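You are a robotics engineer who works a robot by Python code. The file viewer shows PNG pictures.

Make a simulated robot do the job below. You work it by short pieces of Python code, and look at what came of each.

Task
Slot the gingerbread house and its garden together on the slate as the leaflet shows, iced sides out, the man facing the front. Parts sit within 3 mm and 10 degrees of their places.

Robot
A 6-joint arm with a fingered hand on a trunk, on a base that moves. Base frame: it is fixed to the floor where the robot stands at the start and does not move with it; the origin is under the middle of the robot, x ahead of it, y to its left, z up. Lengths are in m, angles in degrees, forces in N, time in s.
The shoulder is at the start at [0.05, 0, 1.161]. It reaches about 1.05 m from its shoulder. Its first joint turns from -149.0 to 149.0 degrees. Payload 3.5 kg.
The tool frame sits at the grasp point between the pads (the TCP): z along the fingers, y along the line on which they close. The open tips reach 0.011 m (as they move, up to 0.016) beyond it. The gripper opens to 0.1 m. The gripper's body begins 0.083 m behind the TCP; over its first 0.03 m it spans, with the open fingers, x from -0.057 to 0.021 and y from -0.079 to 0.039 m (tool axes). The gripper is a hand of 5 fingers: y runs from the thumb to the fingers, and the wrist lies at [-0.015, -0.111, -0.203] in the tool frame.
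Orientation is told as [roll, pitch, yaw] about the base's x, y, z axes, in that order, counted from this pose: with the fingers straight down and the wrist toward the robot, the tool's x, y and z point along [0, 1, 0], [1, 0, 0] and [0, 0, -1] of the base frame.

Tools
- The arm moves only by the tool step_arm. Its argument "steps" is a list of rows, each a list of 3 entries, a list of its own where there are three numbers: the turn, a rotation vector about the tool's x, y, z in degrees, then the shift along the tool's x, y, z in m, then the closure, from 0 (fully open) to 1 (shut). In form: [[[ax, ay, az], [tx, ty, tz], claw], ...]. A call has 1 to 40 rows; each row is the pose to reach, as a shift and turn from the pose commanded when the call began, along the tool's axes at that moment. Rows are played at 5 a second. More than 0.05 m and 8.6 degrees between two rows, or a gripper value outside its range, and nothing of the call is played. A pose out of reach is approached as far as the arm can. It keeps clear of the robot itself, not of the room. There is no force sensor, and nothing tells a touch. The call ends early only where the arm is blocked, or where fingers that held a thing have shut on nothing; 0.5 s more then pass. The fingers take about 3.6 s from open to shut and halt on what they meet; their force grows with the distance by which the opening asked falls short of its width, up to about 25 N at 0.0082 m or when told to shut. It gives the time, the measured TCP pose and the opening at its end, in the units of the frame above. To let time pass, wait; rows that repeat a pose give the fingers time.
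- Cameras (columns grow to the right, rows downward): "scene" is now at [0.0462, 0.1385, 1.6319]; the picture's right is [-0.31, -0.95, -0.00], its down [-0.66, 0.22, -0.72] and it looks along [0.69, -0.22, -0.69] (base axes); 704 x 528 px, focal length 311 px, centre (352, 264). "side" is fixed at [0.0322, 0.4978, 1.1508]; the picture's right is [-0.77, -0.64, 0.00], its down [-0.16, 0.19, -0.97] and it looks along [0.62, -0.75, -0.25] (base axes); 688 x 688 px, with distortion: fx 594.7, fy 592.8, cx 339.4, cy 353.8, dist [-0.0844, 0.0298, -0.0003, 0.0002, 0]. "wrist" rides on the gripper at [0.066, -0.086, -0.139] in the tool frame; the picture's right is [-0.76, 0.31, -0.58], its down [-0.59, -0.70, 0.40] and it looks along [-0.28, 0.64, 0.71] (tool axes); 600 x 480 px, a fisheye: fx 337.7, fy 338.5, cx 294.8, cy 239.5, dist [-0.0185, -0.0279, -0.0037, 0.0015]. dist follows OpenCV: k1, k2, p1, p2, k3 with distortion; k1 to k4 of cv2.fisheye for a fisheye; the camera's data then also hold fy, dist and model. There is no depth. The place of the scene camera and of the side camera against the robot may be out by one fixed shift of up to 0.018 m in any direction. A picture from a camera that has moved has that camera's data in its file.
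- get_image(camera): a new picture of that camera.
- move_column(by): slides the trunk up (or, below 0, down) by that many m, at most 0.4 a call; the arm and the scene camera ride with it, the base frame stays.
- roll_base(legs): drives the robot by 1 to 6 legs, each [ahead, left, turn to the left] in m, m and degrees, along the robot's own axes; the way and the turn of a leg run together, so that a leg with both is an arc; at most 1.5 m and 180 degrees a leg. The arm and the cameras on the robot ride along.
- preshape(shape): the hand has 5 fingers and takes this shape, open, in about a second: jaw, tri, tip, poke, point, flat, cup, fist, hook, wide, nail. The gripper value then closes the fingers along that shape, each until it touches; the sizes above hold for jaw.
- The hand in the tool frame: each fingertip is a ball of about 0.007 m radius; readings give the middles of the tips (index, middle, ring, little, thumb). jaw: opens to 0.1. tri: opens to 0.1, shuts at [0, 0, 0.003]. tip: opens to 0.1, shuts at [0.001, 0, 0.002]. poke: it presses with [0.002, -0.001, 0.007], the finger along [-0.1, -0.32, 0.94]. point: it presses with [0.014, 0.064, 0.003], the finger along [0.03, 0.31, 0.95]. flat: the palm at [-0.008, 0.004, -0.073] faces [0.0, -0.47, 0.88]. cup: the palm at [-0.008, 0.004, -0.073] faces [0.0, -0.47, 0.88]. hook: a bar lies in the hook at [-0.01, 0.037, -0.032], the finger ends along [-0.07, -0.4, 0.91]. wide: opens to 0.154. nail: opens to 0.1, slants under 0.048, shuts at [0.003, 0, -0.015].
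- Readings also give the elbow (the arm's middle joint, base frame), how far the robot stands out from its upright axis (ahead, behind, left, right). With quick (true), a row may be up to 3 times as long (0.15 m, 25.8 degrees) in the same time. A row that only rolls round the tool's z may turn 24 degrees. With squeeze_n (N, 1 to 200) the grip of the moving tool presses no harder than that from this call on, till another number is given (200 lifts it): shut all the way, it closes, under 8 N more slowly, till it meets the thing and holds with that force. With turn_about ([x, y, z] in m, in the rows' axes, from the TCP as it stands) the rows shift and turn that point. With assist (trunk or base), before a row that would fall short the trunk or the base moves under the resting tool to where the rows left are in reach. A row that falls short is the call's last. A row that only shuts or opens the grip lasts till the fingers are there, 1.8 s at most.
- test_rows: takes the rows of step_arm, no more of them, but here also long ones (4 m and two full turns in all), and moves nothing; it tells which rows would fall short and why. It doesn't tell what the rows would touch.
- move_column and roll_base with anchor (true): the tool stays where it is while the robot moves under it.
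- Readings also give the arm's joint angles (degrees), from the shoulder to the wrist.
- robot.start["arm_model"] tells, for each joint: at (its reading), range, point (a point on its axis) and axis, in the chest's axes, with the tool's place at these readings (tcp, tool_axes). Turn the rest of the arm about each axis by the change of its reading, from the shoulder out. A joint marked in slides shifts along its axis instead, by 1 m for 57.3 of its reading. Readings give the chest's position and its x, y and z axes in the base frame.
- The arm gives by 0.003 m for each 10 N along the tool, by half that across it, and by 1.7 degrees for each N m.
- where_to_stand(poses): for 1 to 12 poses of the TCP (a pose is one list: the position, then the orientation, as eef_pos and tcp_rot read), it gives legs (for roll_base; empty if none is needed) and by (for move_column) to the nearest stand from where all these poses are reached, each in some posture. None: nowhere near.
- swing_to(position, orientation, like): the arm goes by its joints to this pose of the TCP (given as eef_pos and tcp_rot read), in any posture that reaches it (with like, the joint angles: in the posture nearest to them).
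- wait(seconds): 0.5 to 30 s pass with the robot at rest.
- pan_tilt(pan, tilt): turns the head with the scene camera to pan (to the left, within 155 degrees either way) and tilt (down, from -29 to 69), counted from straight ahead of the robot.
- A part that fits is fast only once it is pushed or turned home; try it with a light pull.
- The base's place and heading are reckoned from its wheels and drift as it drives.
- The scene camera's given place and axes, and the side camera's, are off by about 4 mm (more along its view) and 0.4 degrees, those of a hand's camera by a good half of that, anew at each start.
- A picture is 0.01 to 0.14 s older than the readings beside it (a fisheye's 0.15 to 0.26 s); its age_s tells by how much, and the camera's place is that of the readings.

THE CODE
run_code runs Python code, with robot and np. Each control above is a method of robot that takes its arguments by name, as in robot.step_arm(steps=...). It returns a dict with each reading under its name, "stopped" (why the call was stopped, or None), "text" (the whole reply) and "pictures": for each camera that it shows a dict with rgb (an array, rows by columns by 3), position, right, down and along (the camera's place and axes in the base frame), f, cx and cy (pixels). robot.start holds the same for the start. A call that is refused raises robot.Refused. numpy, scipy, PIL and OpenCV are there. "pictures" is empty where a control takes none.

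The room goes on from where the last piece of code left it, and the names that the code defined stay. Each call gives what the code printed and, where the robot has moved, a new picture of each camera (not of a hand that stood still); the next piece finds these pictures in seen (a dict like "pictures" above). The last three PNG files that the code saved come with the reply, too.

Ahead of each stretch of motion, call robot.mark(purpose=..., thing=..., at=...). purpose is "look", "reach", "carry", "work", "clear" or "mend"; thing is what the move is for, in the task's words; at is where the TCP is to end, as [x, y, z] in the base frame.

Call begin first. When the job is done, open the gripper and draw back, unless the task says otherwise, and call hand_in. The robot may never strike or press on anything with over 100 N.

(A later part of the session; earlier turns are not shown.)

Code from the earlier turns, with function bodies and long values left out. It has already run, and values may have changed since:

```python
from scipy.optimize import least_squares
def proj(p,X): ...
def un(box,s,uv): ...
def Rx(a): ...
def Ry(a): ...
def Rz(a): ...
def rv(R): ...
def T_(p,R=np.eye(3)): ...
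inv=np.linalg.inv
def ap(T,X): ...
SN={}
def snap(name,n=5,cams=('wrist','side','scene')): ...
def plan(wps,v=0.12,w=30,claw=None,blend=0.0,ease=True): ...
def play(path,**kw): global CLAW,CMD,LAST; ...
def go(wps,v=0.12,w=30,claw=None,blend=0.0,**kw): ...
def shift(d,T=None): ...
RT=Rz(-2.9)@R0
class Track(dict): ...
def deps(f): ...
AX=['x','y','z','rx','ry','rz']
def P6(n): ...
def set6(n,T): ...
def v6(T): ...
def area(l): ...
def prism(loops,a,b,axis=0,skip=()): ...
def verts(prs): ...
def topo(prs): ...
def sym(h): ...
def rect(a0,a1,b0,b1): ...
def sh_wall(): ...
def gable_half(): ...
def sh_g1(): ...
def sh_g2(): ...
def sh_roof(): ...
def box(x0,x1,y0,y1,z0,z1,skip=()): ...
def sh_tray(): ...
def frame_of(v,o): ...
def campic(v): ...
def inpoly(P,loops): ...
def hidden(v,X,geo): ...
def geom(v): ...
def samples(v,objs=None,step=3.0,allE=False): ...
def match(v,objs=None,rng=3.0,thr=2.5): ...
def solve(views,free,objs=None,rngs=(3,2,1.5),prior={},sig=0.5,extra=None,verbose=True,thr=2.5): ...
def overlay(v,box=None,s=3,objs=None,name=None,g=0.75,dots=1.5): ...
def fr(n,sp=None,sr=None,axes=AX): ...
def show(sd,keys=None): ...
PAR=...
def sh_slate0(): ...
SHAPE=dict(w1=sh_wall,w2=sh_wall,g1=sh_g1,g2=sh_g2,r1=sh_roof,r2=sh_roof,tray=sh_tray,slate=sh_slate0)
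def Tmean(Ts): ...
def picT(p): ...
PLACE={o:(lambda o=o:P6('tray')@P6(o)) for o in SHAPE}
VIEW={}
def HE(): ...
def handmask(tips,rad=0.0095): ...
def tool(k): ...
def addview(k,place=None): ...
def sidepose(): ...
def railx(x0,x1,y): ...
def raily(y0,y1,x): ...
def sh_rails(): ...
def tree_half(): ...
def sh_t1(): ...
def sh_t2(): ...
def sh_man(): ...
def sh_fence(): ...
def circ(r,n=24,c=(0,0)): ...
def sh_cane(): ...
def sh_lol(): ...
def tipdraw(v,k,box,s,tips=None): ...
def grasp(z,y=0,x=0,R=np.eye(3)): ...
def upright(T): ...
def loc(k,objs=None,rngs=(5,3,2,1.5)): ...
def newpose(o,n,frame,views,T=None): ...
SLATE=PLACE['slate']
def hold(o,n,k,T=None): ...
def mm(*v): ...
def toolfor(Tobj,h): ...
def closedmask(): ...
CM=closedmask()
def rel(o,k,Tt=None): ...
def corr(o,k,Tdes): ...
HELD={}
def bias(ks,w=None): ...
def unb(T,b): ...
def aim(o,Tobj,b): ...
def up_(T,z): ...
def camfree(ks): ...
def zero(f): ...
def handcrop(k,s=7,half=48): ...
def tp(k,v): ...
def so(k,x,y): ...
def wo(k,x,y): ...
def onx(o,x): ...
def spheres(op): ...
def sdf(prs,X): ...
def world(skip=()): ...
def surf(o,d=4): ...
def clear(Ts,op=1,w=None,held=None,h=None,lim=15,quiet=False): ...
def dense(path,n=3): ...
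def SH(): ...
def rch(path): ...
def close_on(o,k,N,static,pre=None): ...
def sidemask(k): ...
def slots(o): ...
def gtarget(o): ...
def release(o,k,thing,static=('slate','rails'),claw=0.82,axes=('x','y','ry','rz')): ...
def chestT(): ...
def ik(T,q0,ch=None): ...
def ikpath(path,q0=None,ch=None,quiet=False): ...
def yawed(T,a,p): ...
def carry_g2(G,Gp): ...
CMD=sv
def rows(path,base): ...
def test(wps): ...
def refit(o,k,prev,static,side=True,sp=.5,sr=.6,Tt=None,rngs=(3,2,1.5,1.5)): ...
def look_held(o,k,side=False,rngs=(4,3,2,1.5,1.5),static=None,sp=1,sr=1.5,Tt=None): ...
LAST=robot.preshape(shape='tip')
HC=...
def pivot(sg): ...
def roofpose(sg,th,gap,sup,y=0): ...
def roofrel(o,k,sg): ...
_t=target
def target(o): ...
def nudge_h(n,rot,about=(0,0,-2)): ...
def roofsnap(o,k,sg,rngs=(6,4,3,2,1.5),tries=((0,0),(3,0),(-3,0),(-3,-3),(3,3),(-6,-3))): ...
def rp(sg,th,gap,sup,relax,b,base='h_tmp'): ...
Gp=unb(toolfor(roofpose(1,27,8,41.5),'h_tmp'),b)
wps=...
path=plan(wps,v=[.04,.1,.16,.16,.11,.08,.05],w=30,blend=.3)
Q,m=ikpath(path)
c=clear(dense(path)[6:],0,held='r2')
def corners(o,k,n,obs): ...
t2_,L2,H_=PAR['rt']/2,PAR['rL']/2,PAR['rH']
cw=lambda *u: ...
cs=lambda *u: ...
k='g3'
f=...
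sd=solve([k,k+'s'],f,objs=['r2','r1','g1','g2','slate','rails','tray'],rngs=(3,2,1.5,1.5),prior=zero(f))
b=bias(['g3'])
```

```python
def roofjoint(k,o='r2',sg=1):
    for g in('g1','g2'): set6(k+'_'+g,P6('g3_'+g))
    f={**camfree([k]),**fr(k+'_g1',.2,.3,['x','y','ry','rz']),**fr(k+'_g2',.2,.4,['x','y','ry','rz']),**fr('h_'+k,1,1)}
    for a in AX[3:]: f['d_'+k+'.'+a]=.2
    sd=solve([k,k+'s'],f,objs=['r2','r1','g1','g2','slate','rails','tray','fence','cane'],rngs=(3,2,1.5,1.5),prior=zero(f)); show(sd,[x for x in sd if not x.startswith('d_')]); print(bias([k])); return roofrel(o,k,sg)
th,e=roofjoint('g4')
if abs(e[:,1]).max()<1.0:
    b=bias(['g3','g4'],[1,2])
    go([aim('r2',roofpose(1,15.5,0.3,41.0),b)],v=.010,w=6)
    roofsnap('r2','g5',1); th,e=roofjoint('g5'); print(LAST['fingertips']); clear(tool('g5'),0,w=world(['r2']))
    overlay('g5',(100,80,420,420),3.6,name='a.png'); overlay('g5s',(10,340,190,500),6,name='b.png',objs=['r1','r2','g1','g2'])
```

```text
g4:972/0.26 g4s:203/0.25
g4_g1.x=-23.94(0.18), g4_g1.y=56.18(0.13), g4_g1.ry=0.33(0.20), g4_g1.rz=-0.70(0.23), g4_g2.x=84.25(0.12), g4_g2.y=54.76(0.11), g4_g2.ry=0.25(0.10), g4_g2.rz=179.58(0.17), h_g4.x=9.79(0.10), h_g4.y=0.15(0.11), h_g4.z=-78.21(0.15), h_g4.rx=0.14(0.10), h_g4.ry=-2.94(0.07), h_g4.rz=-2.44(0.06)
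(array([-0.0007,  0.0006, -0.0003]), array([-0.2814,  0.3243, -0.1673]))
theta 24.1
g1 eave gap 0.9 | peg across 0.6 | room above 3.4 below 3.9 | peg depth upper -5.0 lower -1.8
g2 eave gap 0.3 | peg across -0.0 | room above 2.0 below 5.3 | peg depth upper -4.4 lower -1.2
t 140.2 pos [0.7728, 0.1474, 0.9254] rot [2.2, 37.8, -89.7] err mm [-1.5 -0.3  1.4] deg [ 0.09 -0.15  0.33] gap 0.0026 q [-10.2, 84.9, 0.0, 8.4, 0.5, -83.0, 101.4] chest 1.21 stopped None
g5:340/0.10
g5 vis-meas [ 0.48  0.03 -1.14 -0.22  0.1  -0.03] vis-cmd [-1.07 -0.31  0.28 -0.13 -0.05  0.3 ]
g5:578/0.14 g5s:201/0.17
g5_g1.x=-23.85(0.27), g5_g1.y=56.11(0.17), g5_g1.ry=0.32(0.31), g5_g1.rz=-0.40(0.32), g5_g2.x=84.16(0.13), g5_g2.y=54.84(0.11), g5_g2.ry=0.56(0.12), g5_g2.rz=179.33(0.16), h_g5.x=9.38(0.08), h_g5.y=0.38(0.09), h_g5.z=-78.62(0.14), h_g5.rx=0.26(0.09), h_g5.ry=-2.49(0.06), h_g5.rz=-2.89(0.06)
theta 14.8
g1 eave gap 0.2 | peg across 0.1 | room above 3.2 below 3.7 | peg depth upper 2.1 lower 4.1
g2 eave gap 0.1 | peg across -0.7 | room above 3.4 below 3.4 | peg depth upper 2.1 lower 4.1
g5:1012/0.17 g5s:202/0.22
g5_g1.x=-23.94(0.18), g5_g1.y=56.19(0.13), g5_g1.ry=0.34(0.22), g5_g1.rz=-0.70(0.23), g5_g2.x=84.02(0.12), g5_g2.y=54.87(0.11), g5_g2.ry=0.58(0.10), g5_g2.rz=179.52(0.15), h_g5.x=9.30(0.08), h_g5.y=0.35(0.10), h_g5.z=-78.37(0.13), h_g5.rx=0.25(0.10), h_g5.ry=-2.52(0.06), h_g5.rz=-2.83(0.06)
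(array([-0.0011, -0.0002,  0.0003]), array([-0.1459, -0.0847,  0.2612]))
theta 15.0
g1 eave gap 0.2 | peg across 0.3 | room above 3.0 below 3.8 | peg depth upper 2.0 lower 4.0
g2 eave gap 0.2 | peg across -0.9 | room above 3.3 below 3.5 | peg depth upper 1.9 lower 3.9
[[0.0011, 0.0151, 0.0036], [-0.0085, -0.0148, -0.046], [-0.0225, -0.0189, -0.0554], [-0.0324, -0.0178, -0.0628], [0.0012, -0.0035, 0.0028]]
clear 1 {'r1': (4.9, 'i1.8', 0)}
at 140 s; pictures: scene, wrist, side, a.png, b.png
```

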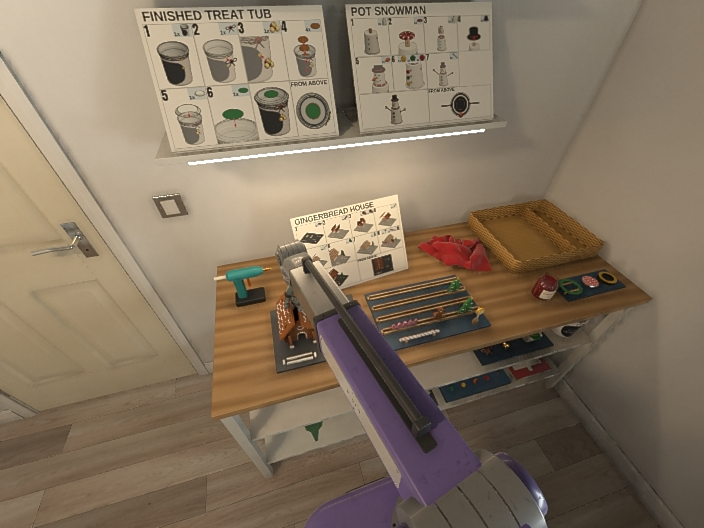

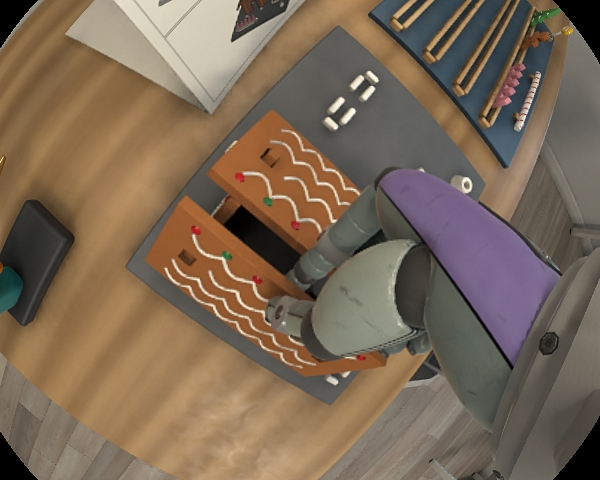

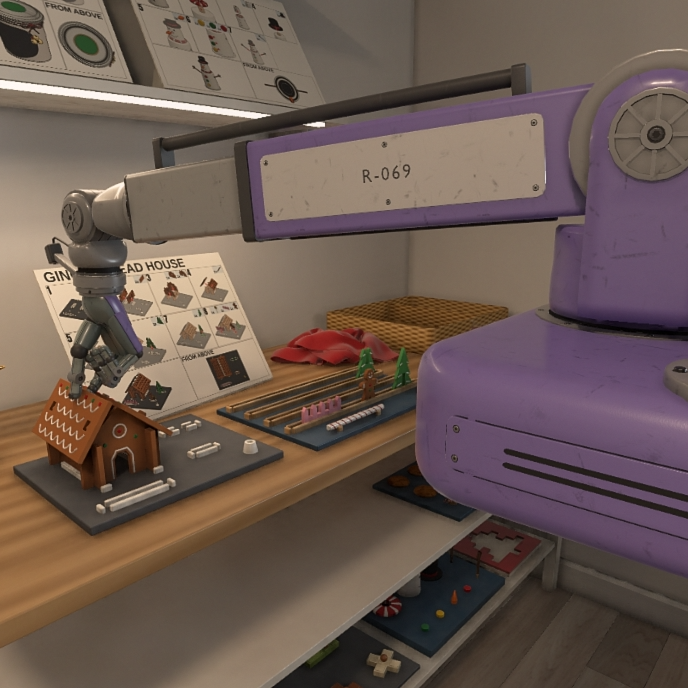

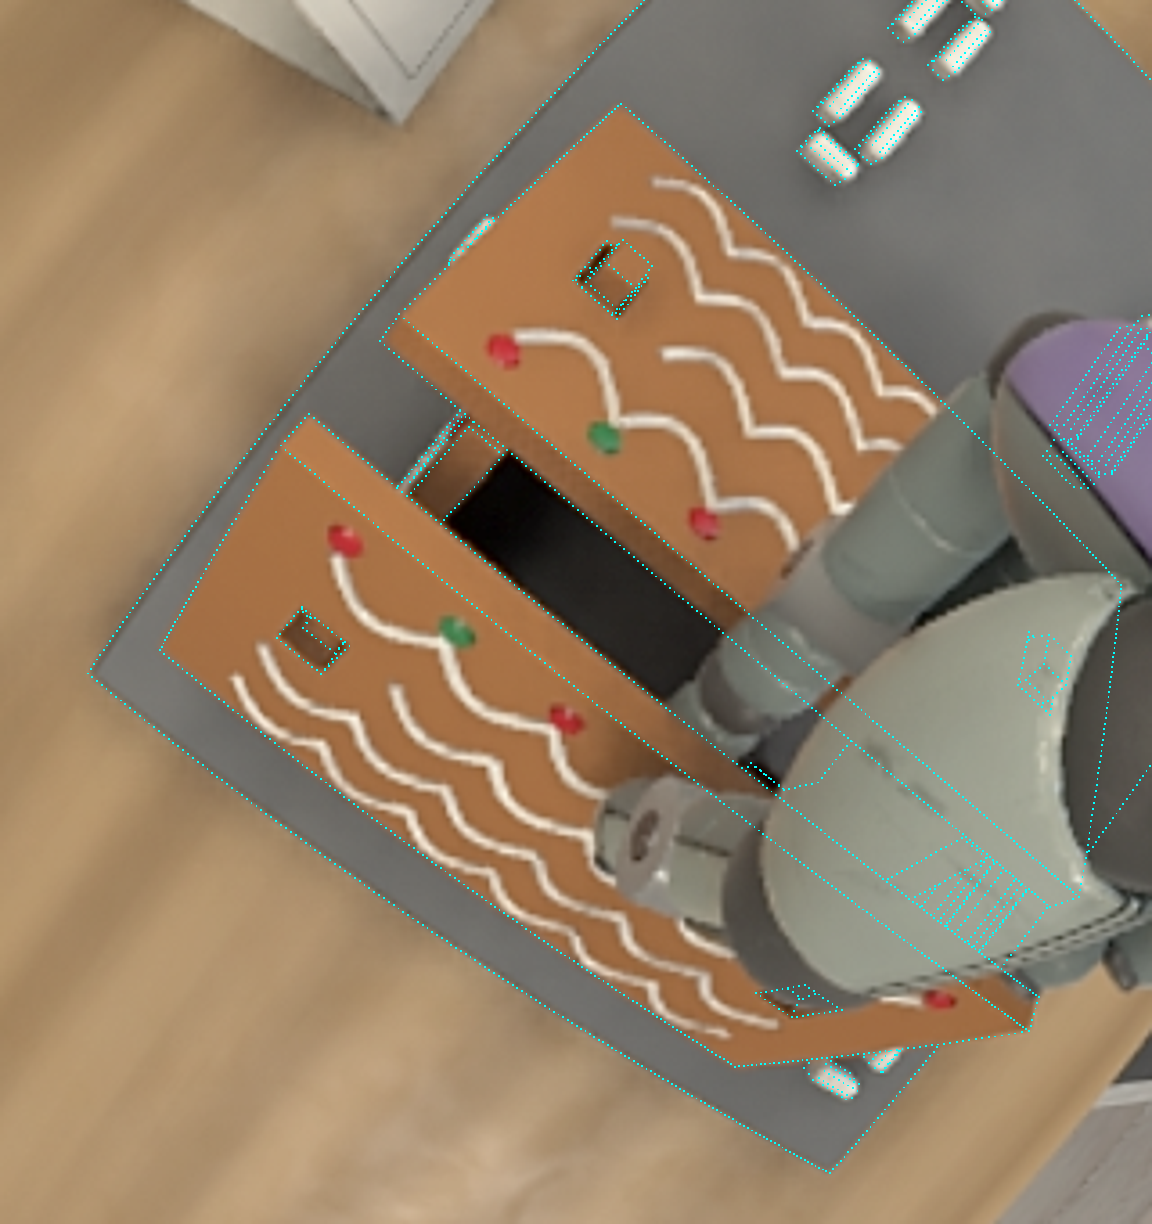

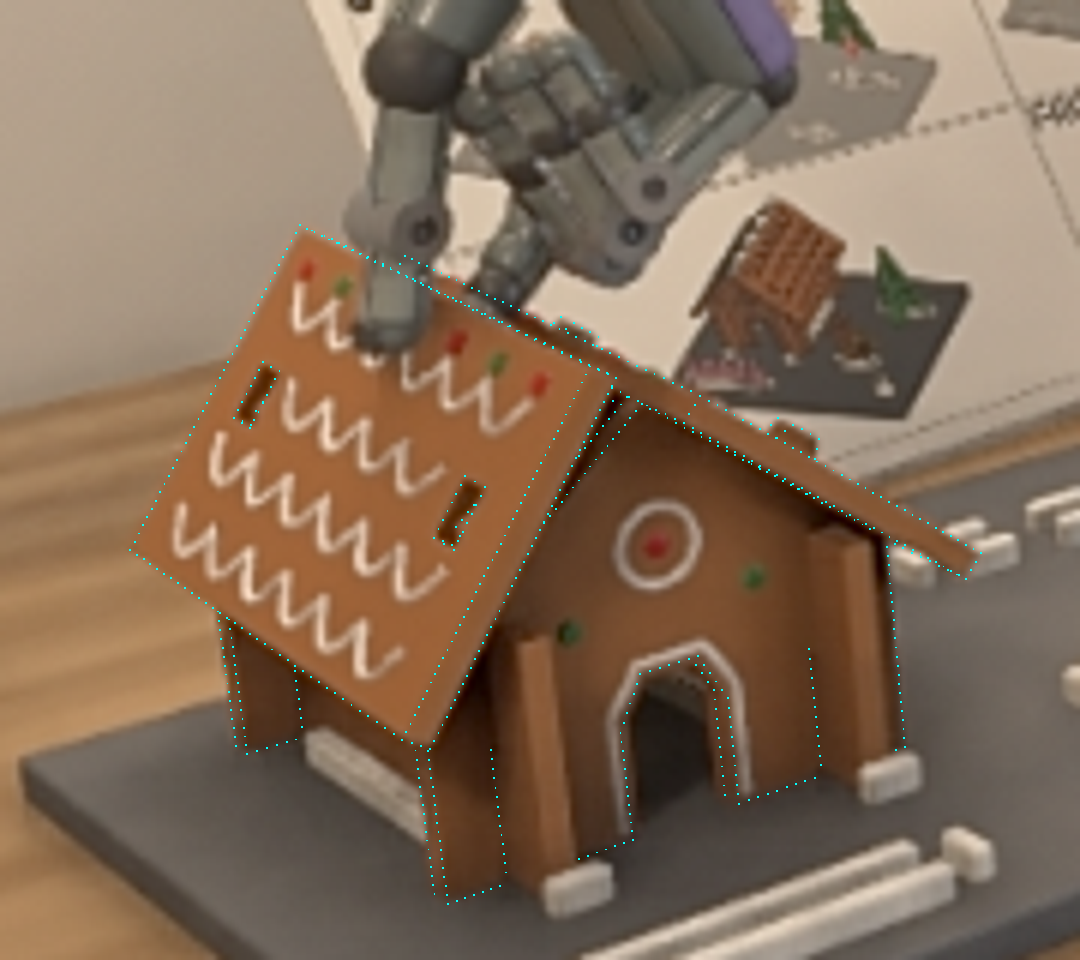

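```python
b=bias(['g4','g5'],[1,3])
T=aim('r2',roofpose(1,12.3,0,40.2),b); w_=world(['r2'])
clear(toolfor(roofpose(1,12.3,0,40.2),HELD['r2']),0,w=w_); clear(toolfor(roofpose(1,12.3,0,40.2),HELD['r2']),1,w=w_)
go([T],v=.006,w=5)
roofsnap('r2','g6',1); th,e=roofjoint('g6'); print(LAST['fingertips']); clear(tool('g6'),0,w=world(['r2'])); clear(tool('g6'),1,w=world(['r2']))
overlay('g6',(100,80,420,420),3.6,name='a.png'); overlay('g6s',(10,340,190,500),6,name='b.png',objs=['r1','r2','g1','g2'])
```

```text
clear 1 {'r1': (0.5, 'i1.8', 0)}
clear 1 {'r1': (-0.5, 'i1.8', 0)}
t 141.4 pos [0.7738, 0.1464, 0.9221] rot [2.5, 40.4, -89.6] err mm [-0.1  0.8  1. ] deg [-0.02 -0.25  0.06] gap 0.0024 q [-9.0, 84.4, 0.0, 8.3, 3.1, -81.9, 99.9] chest 1.21 stopped None
g6:349/0.09
g6 vis-meas [-0.31 -1.4  -0.96 -0.29  0.16  0.08] vis-cmd [-0.44 -0.63  0.02 -0.31 -0.09  0.14]
g6:582/0.11 g6s:183/0.20
g6_g1.x=-23.86(0.27), g6_g1.y=56.11(0.17), g6_g1.ry=0.60(0.48), g6_g1.rz=-0.47(0.33), g6_g2.x=84.06(0.13), g6_g2.y=54.85(0.12), g6_g2.ry=0.52(0.11), g6_g2.rz=179.22(0.14), h_g6.x=7.64(0.08), h_g6.y=0.12(0.09), h_g6.z=-78.37(0.15), h_g6.rx=0.14(0.10), h_g6.ry=-1.38(0.06), h_g6.rz=-2.34(0.06)
theta 11.3
g1 eave gap 0.3 | peg across 0.5 | room above 2.0 below 4.7 | peg depth upper 4.3 lower 5.8
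g2 eave gap 1.3 | peg across -0.8 | room above 2.1 below 4.7 | peg depth upper 3.3 lower 4.8
g6:1015/0.16 g6s:187/0.22
g6_g1.x=-23.93(0.18), g6_g1.y=56.19(0.13), g6_g1.ry=0.42(0.25), g6_g1.rz=-0.70(0.23), g6_g2.x=84.01(0.12), g6_g2.y=54.79(0.10), g6_g2.ry=0.52(0.10), g6_g2.rz=179.29(0.13), h_g6.x=7.62(0.08), h_g6.y=0.11(0.09), h_g6.z=-78.29(0.13), h_g6.rx=0.14(0.09), h_g6.ry=-1.38(0.06), h_g6.rz=-2.32(0.06)
(array([-0.0004, -0.0005, -0.    ]), array([-0.3492, -0.1052,  0.0962]))
theta 11.3
g1 eave gap 0.3 | peg across 0.3 | room above 1.9 below 4.9 | peg depth upper 4.3 lower 5.8
g2 eave gap 1.4 | peg across -0.9 | room above 1.9 below 4.8 | peg depth upper 3.2 lower 4.7
[[0.0009, 0.0139, 0.0025], [-0.0087, -0.0139, -0.047], [-0.0225, -0.0189, -0.0554], [-0.0324, -0.0178, -0.0628], [0.0012, -0.0035, 0.0028]]
clear 1 {'r1': (0.2, 'i1.8', 0)}
clear 1 {'r1': (-0.8, 'i1.8', 0)}
at 141 s; pictures: scene, wrist, side, a.png, b.png
```

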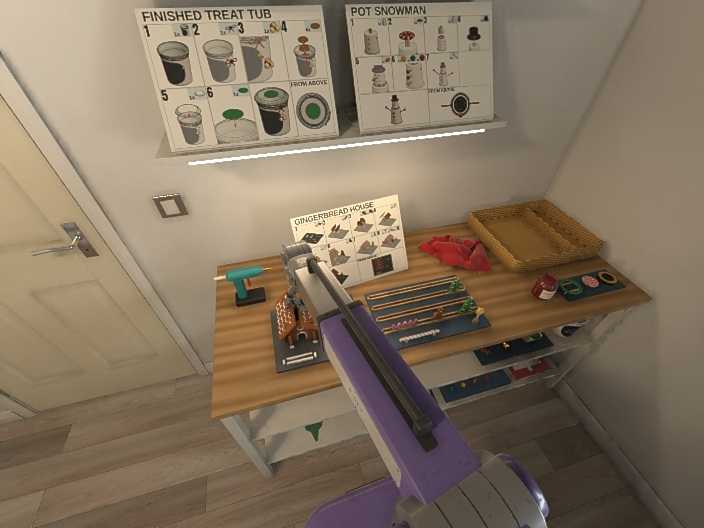

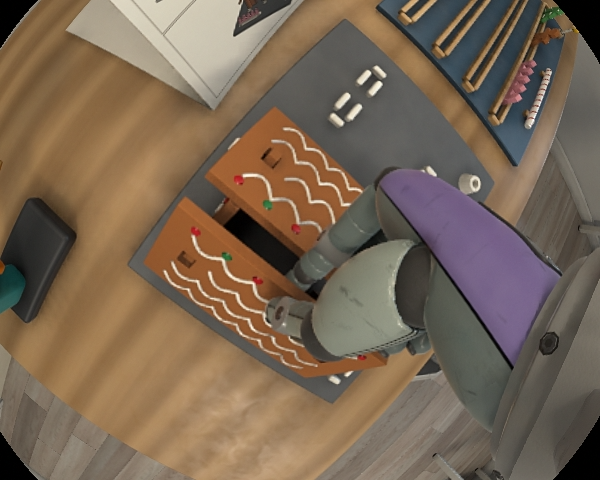

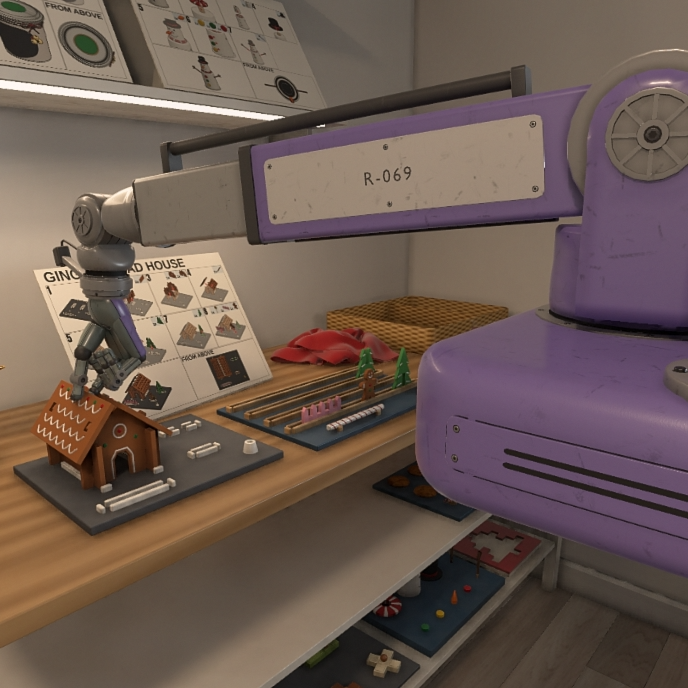

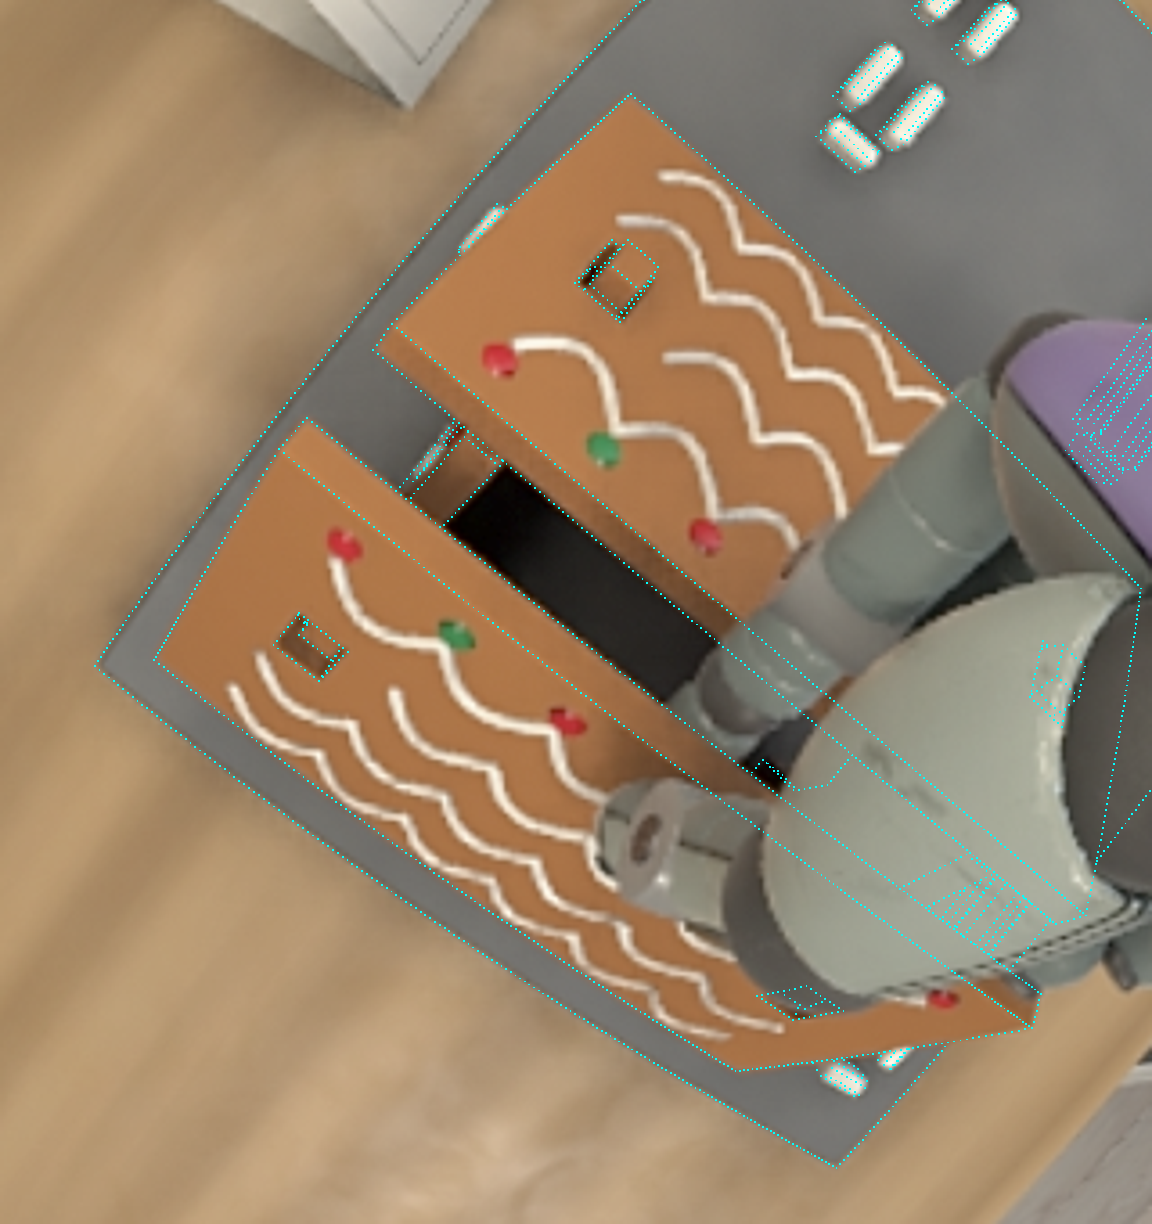

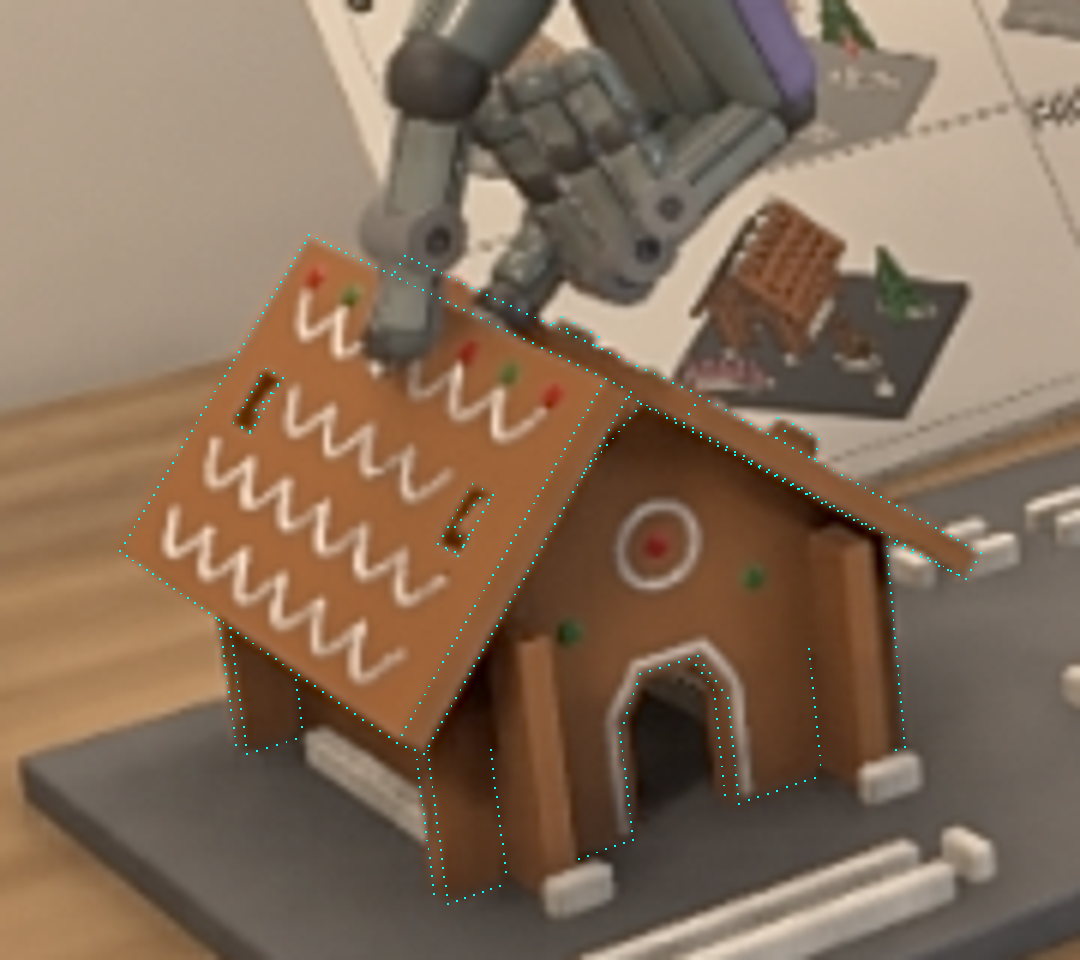

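```python
robot.mark(purpose='clear',thing='second roof panel',at=(CMD@T_(mm(0,0,-30)))[:3,3].tolist())
play([(CMD,0.87)]); print(LAST['fingertips'])
def roof_free(k,tries=((0,0),(3,0),(-3,0))):
    global CM
    sv=CM; CM=handmask(LAST['fingertips'])
    try: roofsnap('r2',k,1,tries=tries)
    finally: CM=sv
    return roofjoint(k)
th,e=roof_free('g7'); clear(tool('g7'),0,w=world(['r2']))
print(ap(inv(VIEW['g7']['objs']['r2']())@tool('g7'),SN['g7']['tips'])*1000)
overlay('g7',(100,80,420,420),3.6,name='a.png'); overlay('g7s',(10,340,190,500),6,name='b.png',objs=['r1','r2','g1','g2'])
```

```text
t 142.8 pos [0.7746, 0.1469, 0.9222] rot [2.5, 40.3, -89.6] err mm [0.7 1.3 1.1] deg [-0.12 -0.25  0.06] gap 0.012 q [-9.1, 84.5, 0.0, 8.3, 3.0, -81.9, 99.9] chest 1.21 stopped None
[[-0.0003, 0.0171, 0.0037], [-0.0089, -0.0138, -0.0462], [-0.0225, -0.0189, -0.0554], [-0.0324, -0.0178, -0.0628], [0.0008, -0.0085, 0.0027]]
g7:312/0.07
g7 vis-meas [-0.95 -1.47 -0.49  0.1   0.03  0.12] vis-cmd [-0.28 -0.19  0.59 -0.02 -0.22  0.18]
g7:531/0.11 g7s:193/0.19
g7_g1.x=-24.35(0.26), g7_g1.y=55.17(0.18), g7_g1.ry=-0.20(0.31), g7_g1.rz=-0.49(0.35), g7_g2.x=83.99(0.12), g7_g2.y=54.49(0.14), g7_g2.ry=0.44(0.11), g7_g2.rz=179.44(0.16), h_g7.x=11.08(0.10), h_g7.y=-0.25(0.10), h_g7.z=-77.56(0.18), h_g7.rx=-0.09(0.09), h_g7.ry=-4.59(0.07), h_g7.rz=-2.84(0.07)
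theta 14.3
g1 eave gap -0.3 | peg across -1.4 | room above 2.1 below 4.8 | peg depth upper 2.9 lower 4.9
g2 eave gap -0.6 | peg across -1.1 | room above 2.1 below 4.7 | peg depth upper 3.2 lower 5.1
g7:959/0.24 g7s:197/0.48
g7_g1.x=-24.17(0.18), g7_g1.y=55.93(0.16), g7_g1.ry=0.10(0.25), g7_g1.rz=-0.96(0.27), g7_g2.x=84.00(0.12), g7_g2.y=54.59(0.11), g7_g2.ry=0.62(0.09), g7_g2.rz=179.60(0.15), h_g7.x=10.65(0.10), h_g7.y=-0.38(0.10), h_g7.z=-76.13(0.16), h_g7.rx=-0.14(0.10), h_g7.ry=-4.91(0.07), h_g7.rz=-2.72(0.07)
(array([-0.0004,  0.0013, -0.0007]), array([-0.4607, -0.3355,  0.2098]))
theta 14.9
g1 eave gap -0.8 | peg across -0.1 | room above 2.2 below 4.7 | peg depth upper 3.0 lower 5.0
g2 eave gap -0.1 | peg across -1.1 | room above 2.0 below 4.9 | peg depth upper 2.3 lower 4.3
clear 1 {'r1': (0.8, 'i1.8', 0)}
[[ 12.6129   0.2155  71.6124]
 [-13.4592  -9.969  123.9126]
 [-17.1035 -23.8189 133.4261]
 [-14.9068 -33.6731 140.6407]
 [-12.8307   0.091   74.8025]]
at 143 s; pictures: scene, wrist, side, a.png, b.png
```

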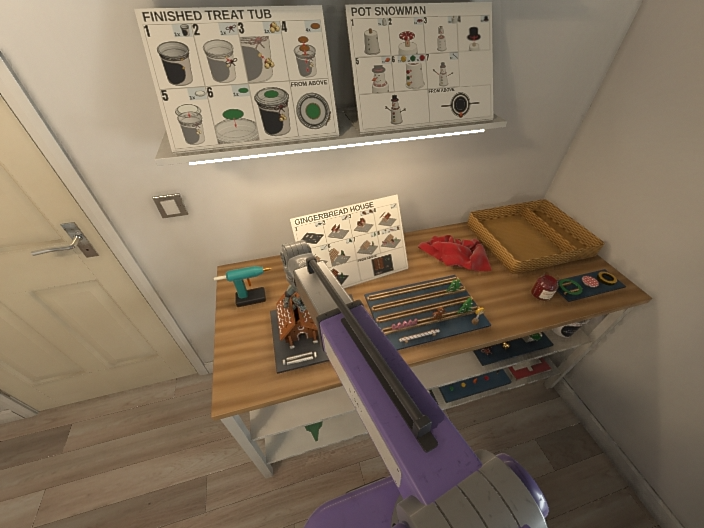

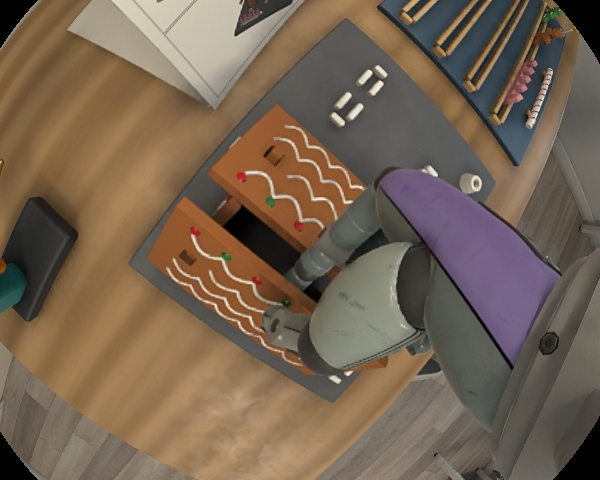

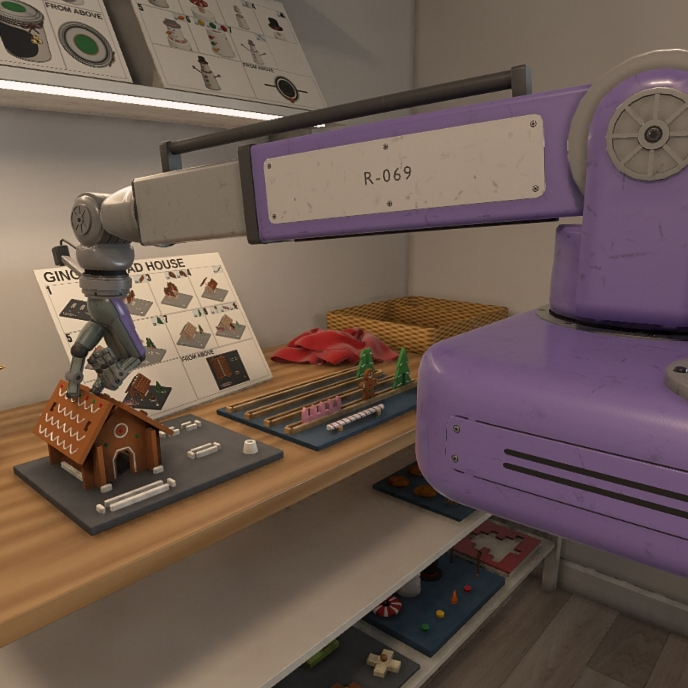

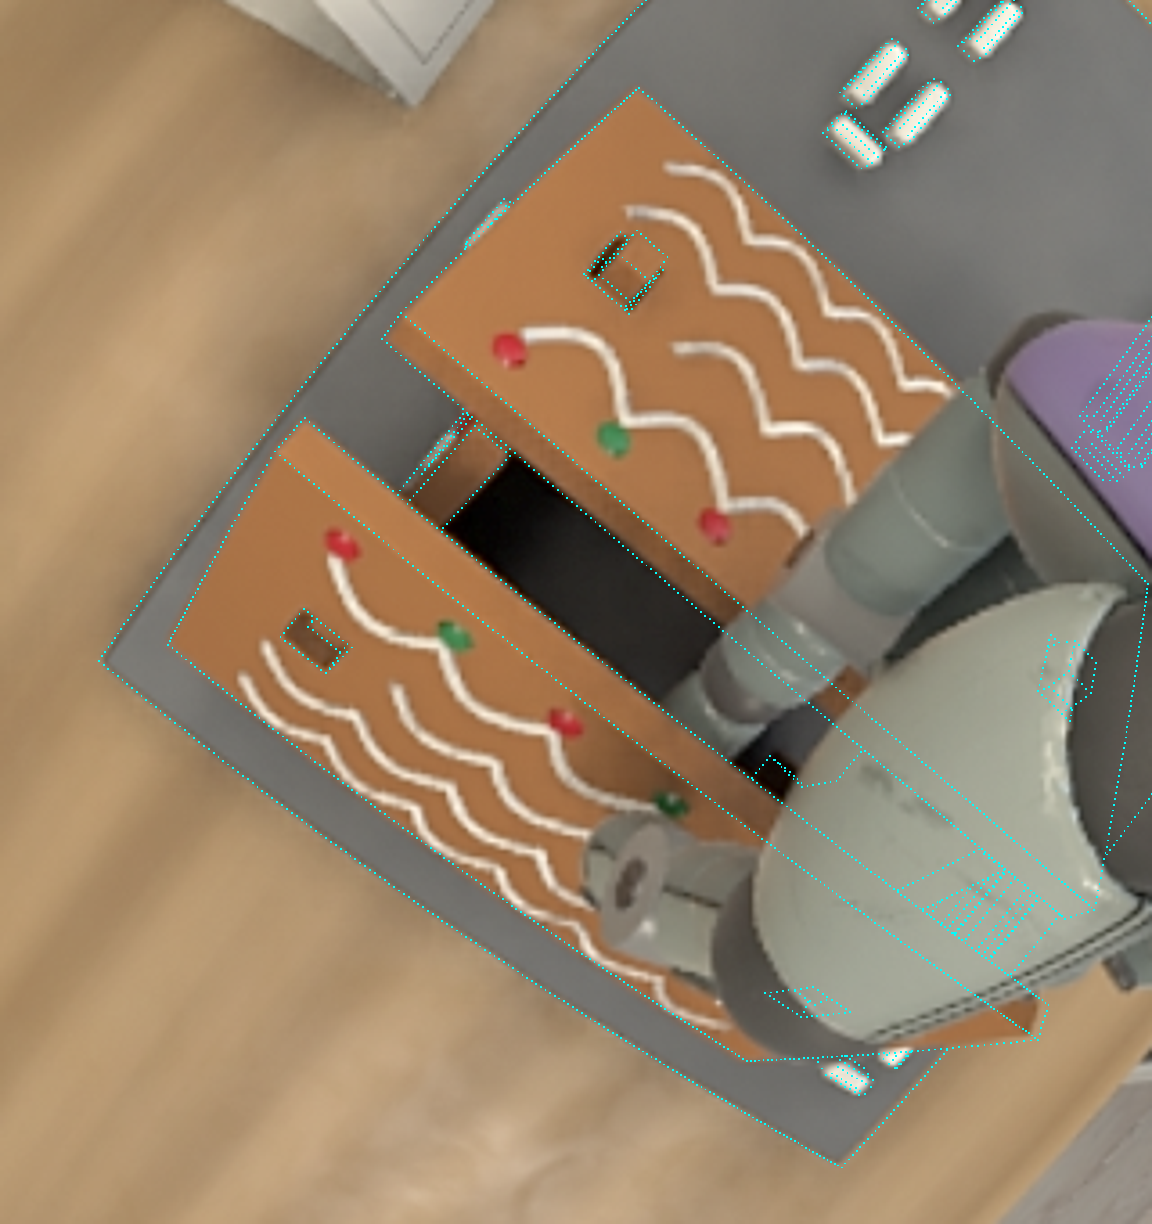

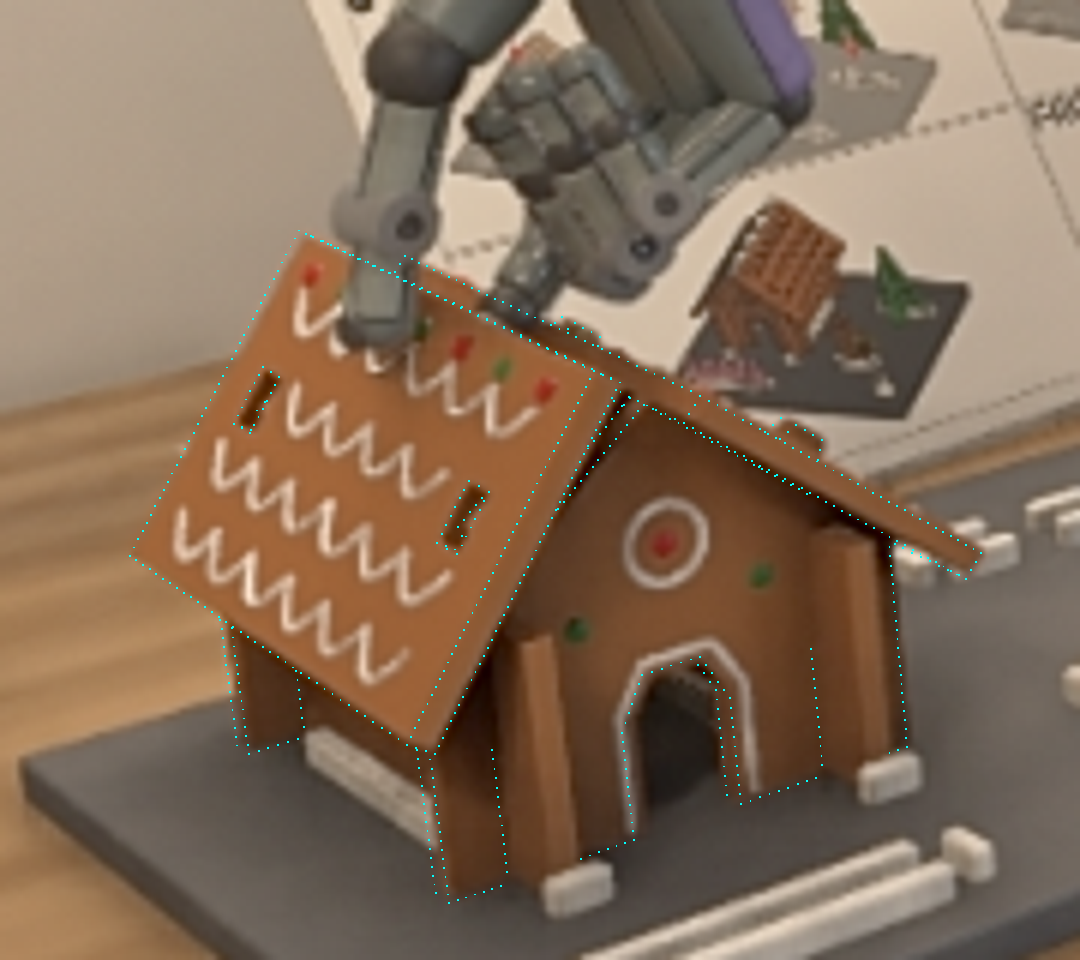

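```python
HOUSE=['w1','w2','g1','g2','r1','r2']
def target(o):
    if o in('r1','r2'):
        p=PAR; sg=-1 if o=='r1' else 1; a=np.radians(p['gA']); L=p['gL']/2; zu=p['rH']-p['hU']+p['hH']/2
        return SLATE()@T_(mm(p['hx'],p['hy']+sg*L,p['gH']-L*np.tan(a)),Rz(-90*sg)@Ry(90-p['gA']))@T_(mm(-p['t']/2,0,40-zu))
    return _t(o)
def cen(o): V=verts(SHAPE[o]()); return (V.min(0)+V.max(0))/2
def report(objs):
    for o in objs:
        T=PLACE[o](); Tt=target(o); d=SLATE()[:3,:3].T@(ap(T,cen(o))-ap(Tt,cen(o)))*1000
        print(f'{o:6s} centre off {d.round(2)} |{np.linalg.norm(d):.2f}| rot',(SLATE()[:3,:3].T@rv(T[:3,:3]@Tt[:3,:3].T)).round(2))
def housefit(k,objs=HOUSE,extra=(),rngs=(4,3,2,1.5,1.5),new=True,more=[]):
    f=camfree([k])
    for a in AX[3:]: f['d_'+k+'.'+a]=.2
    for o in objs:
        n='H'+k+o
        if new: newpose(o,n,SLATE,[k,k+'s']+more,VIEW[k]['objs'][o]())
        f.update(fr(n,1,1))
        if o[0] in'wg': f[n+'.z']=.15; f[n+'.rx']=.05 if o[0]=='w' else .3; f[n+'.x']=.4
    VIEW[k+'s']['only']=list(objs)+list(extra)
    sd=solve([k,k+'s']+more,f,rngs=rngs,prior=zero(f)); report(objs); return sd
housefit('g7'); roofrel('r2','g7',1); roofrel('r1','g7',-1)
HC['i']=[(10,27,-78,10),(4.5,22.5,-34.5,9.5),(2,19,-11,7),(0,17,3.6,7)]; HC['t']=[(0,-24,-88,14),(1,-33,-49,12),(1,-21,-16,9.5),(1,-8.5,3,7.5)]
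clear(tool('g7'),0,w=world()); print(ap(inv(VIEW['g7']['objs']['r2']())@tool('g7'),SN['g7']['tips'])*1000)
overlay('g7',(100,80,420,420),3.6,name='a.png'); overlay('g7s',(10,360,190,500),7.5,name='b.png',objs=HOUSE)
```

```text
g7:987/0.15 g7s:329/0.14
w1     centre off [ 0.67 -0.53  0.04] |0.86| rot [-0.32  0.01 -0.71]
w2     centre off [-0.13 -0.18  0.02] |0.22| rot [ 0.08  0.   -0.51]
g1     centre off [ 0.35 -0.48  0.07] |0.59| rot [ 0.25  0.46 -0.56]
g2     centre off [-0.17 -1.26 -0.01] |1.27| rot [ 0.08 -0.53 -0.63]
r1     centre off [-0.35 -1.25 -0.21] |1.31| rot [ 0.45  0.02 -0.47]
r2     centre off [1.13 5.14 4.81] |7.13| rot [-14.23   0.1   -0.51]
theta 14.2
g1 eave gap 0.2 | peg across -0.2 | room above 1.3 below 5.6 | peg depth upper 2.2 lower 4.2
g2 eave gap 0.2 | peg across -1.1 | room above 1.6 below 5.3 | peg depth upper 2.4 lower 4.3
theta 0.5
g1 eave gap -0.0 | peg across -0.6 | room above 2.9 below 3.8 | peg depth upper 11.9 lower 12.0
g2 eave gap -0.1 | peg across 0.5 | room above 2.7 below 3.9 | peg depth upper 11.9 lower 11.9
clear 1 {'r1': (0.3, 'i1.8', 0), 'r2': (1.4, 'i3.0', 0)}
[[ 11.8828   0.1252  73.175 ]
 [-14.4631 -10.087  125.3323]
 [-18.1332 -23.9397 134.8319]
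 [-15.9574 -33.786  142.0635]
 [-13.5781  -0.049   76.2217]]
at 143 s; pictures: a.png, b.png
```

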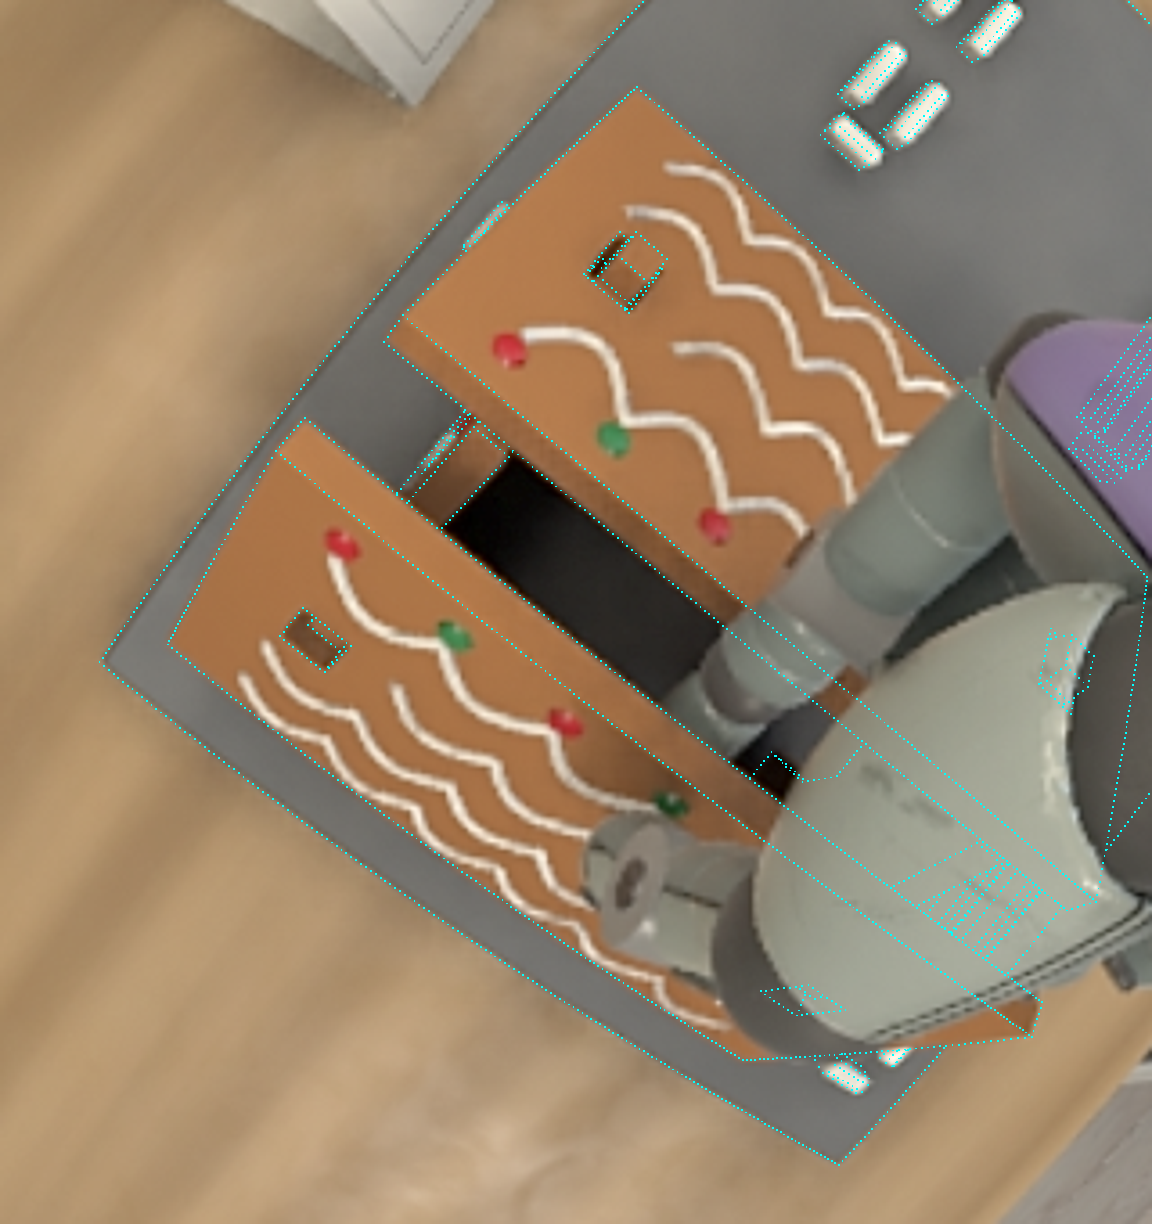

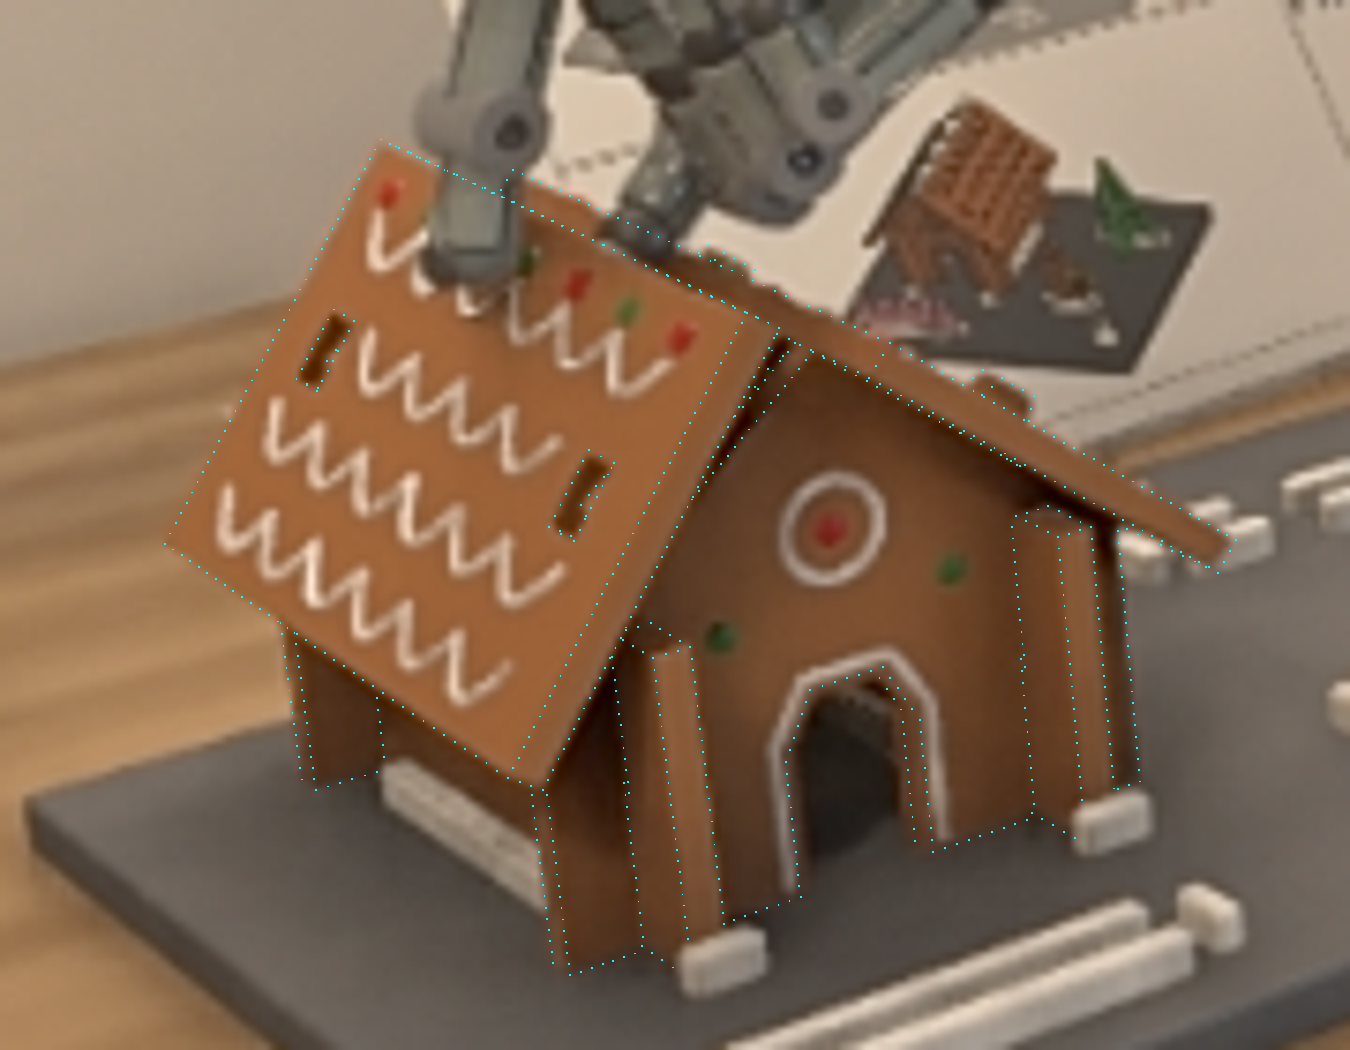

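```python
for d in (4,8,12,16,20,26): clear(tool('g7')@T_(mm(0,0,-d)),0,w=world())
go([CMD@T_(mm(0,0,-20)),CMD@T_(mm(0,-2,-28))],v=[.008,.02])
snap('g8'); addview('g8'); VIEW['g8s']['mask']=sidemask('g8'); loc('g8',objs=['slate','rails','tray'])
overlay('g8',(100,80,420,420),3.6,name='a.png'); overlay('g8s',(10,340,190,500),7,name='b.png',objs=HOUSE)
```

```text
clear 1 {'r1': (1.3, 'i2.0', 0), 'r2': (1.7, 'i3.0', 0)}
clear 1 {'r1': (1.8, 'i2.3', 0), 'r2': (2.0, 'i3.0', 0)}
clear 1 {'r1': (2.3, 'i2.5', 0), 'r2': (2.4, 't3.0', 0)}
clear 1 {'r1': (2.8, 'i2.8', 0), 'r2': (3.8, 'i3.0', 0)}
clear 1 {'r1': (3.4, 'i3.0', 0), 'r2': (6.3, 'i3.0', 0)}
clear 1 {'r1': (6.3, 'i3.0', 0), 'r2': (11.0, 'i3.0', 0)}
t 146.5 pos [0.7728, 0.1298, 0.9443] rot [2.6, 40.5, -89.5] err mm [-0.1  0.8  0.6] deg [ 0.08 -0.33  0.09] gap 0.0124 q [-7.6, 86.4, 0.0, 7.9, 3.2, -84.0, 98.5] chest 1.21 stopped None
g8:523/0.12
g8 vis-meas [-0.65 -1.08 -1.48 -0.11  0.15  0.  ] vis-cmd [-0.75 -0.28 -0.9  -0.04 -0.18  0.1 ]
at 147 s; pictures: scene, wrist, side, a.png, b.png
```

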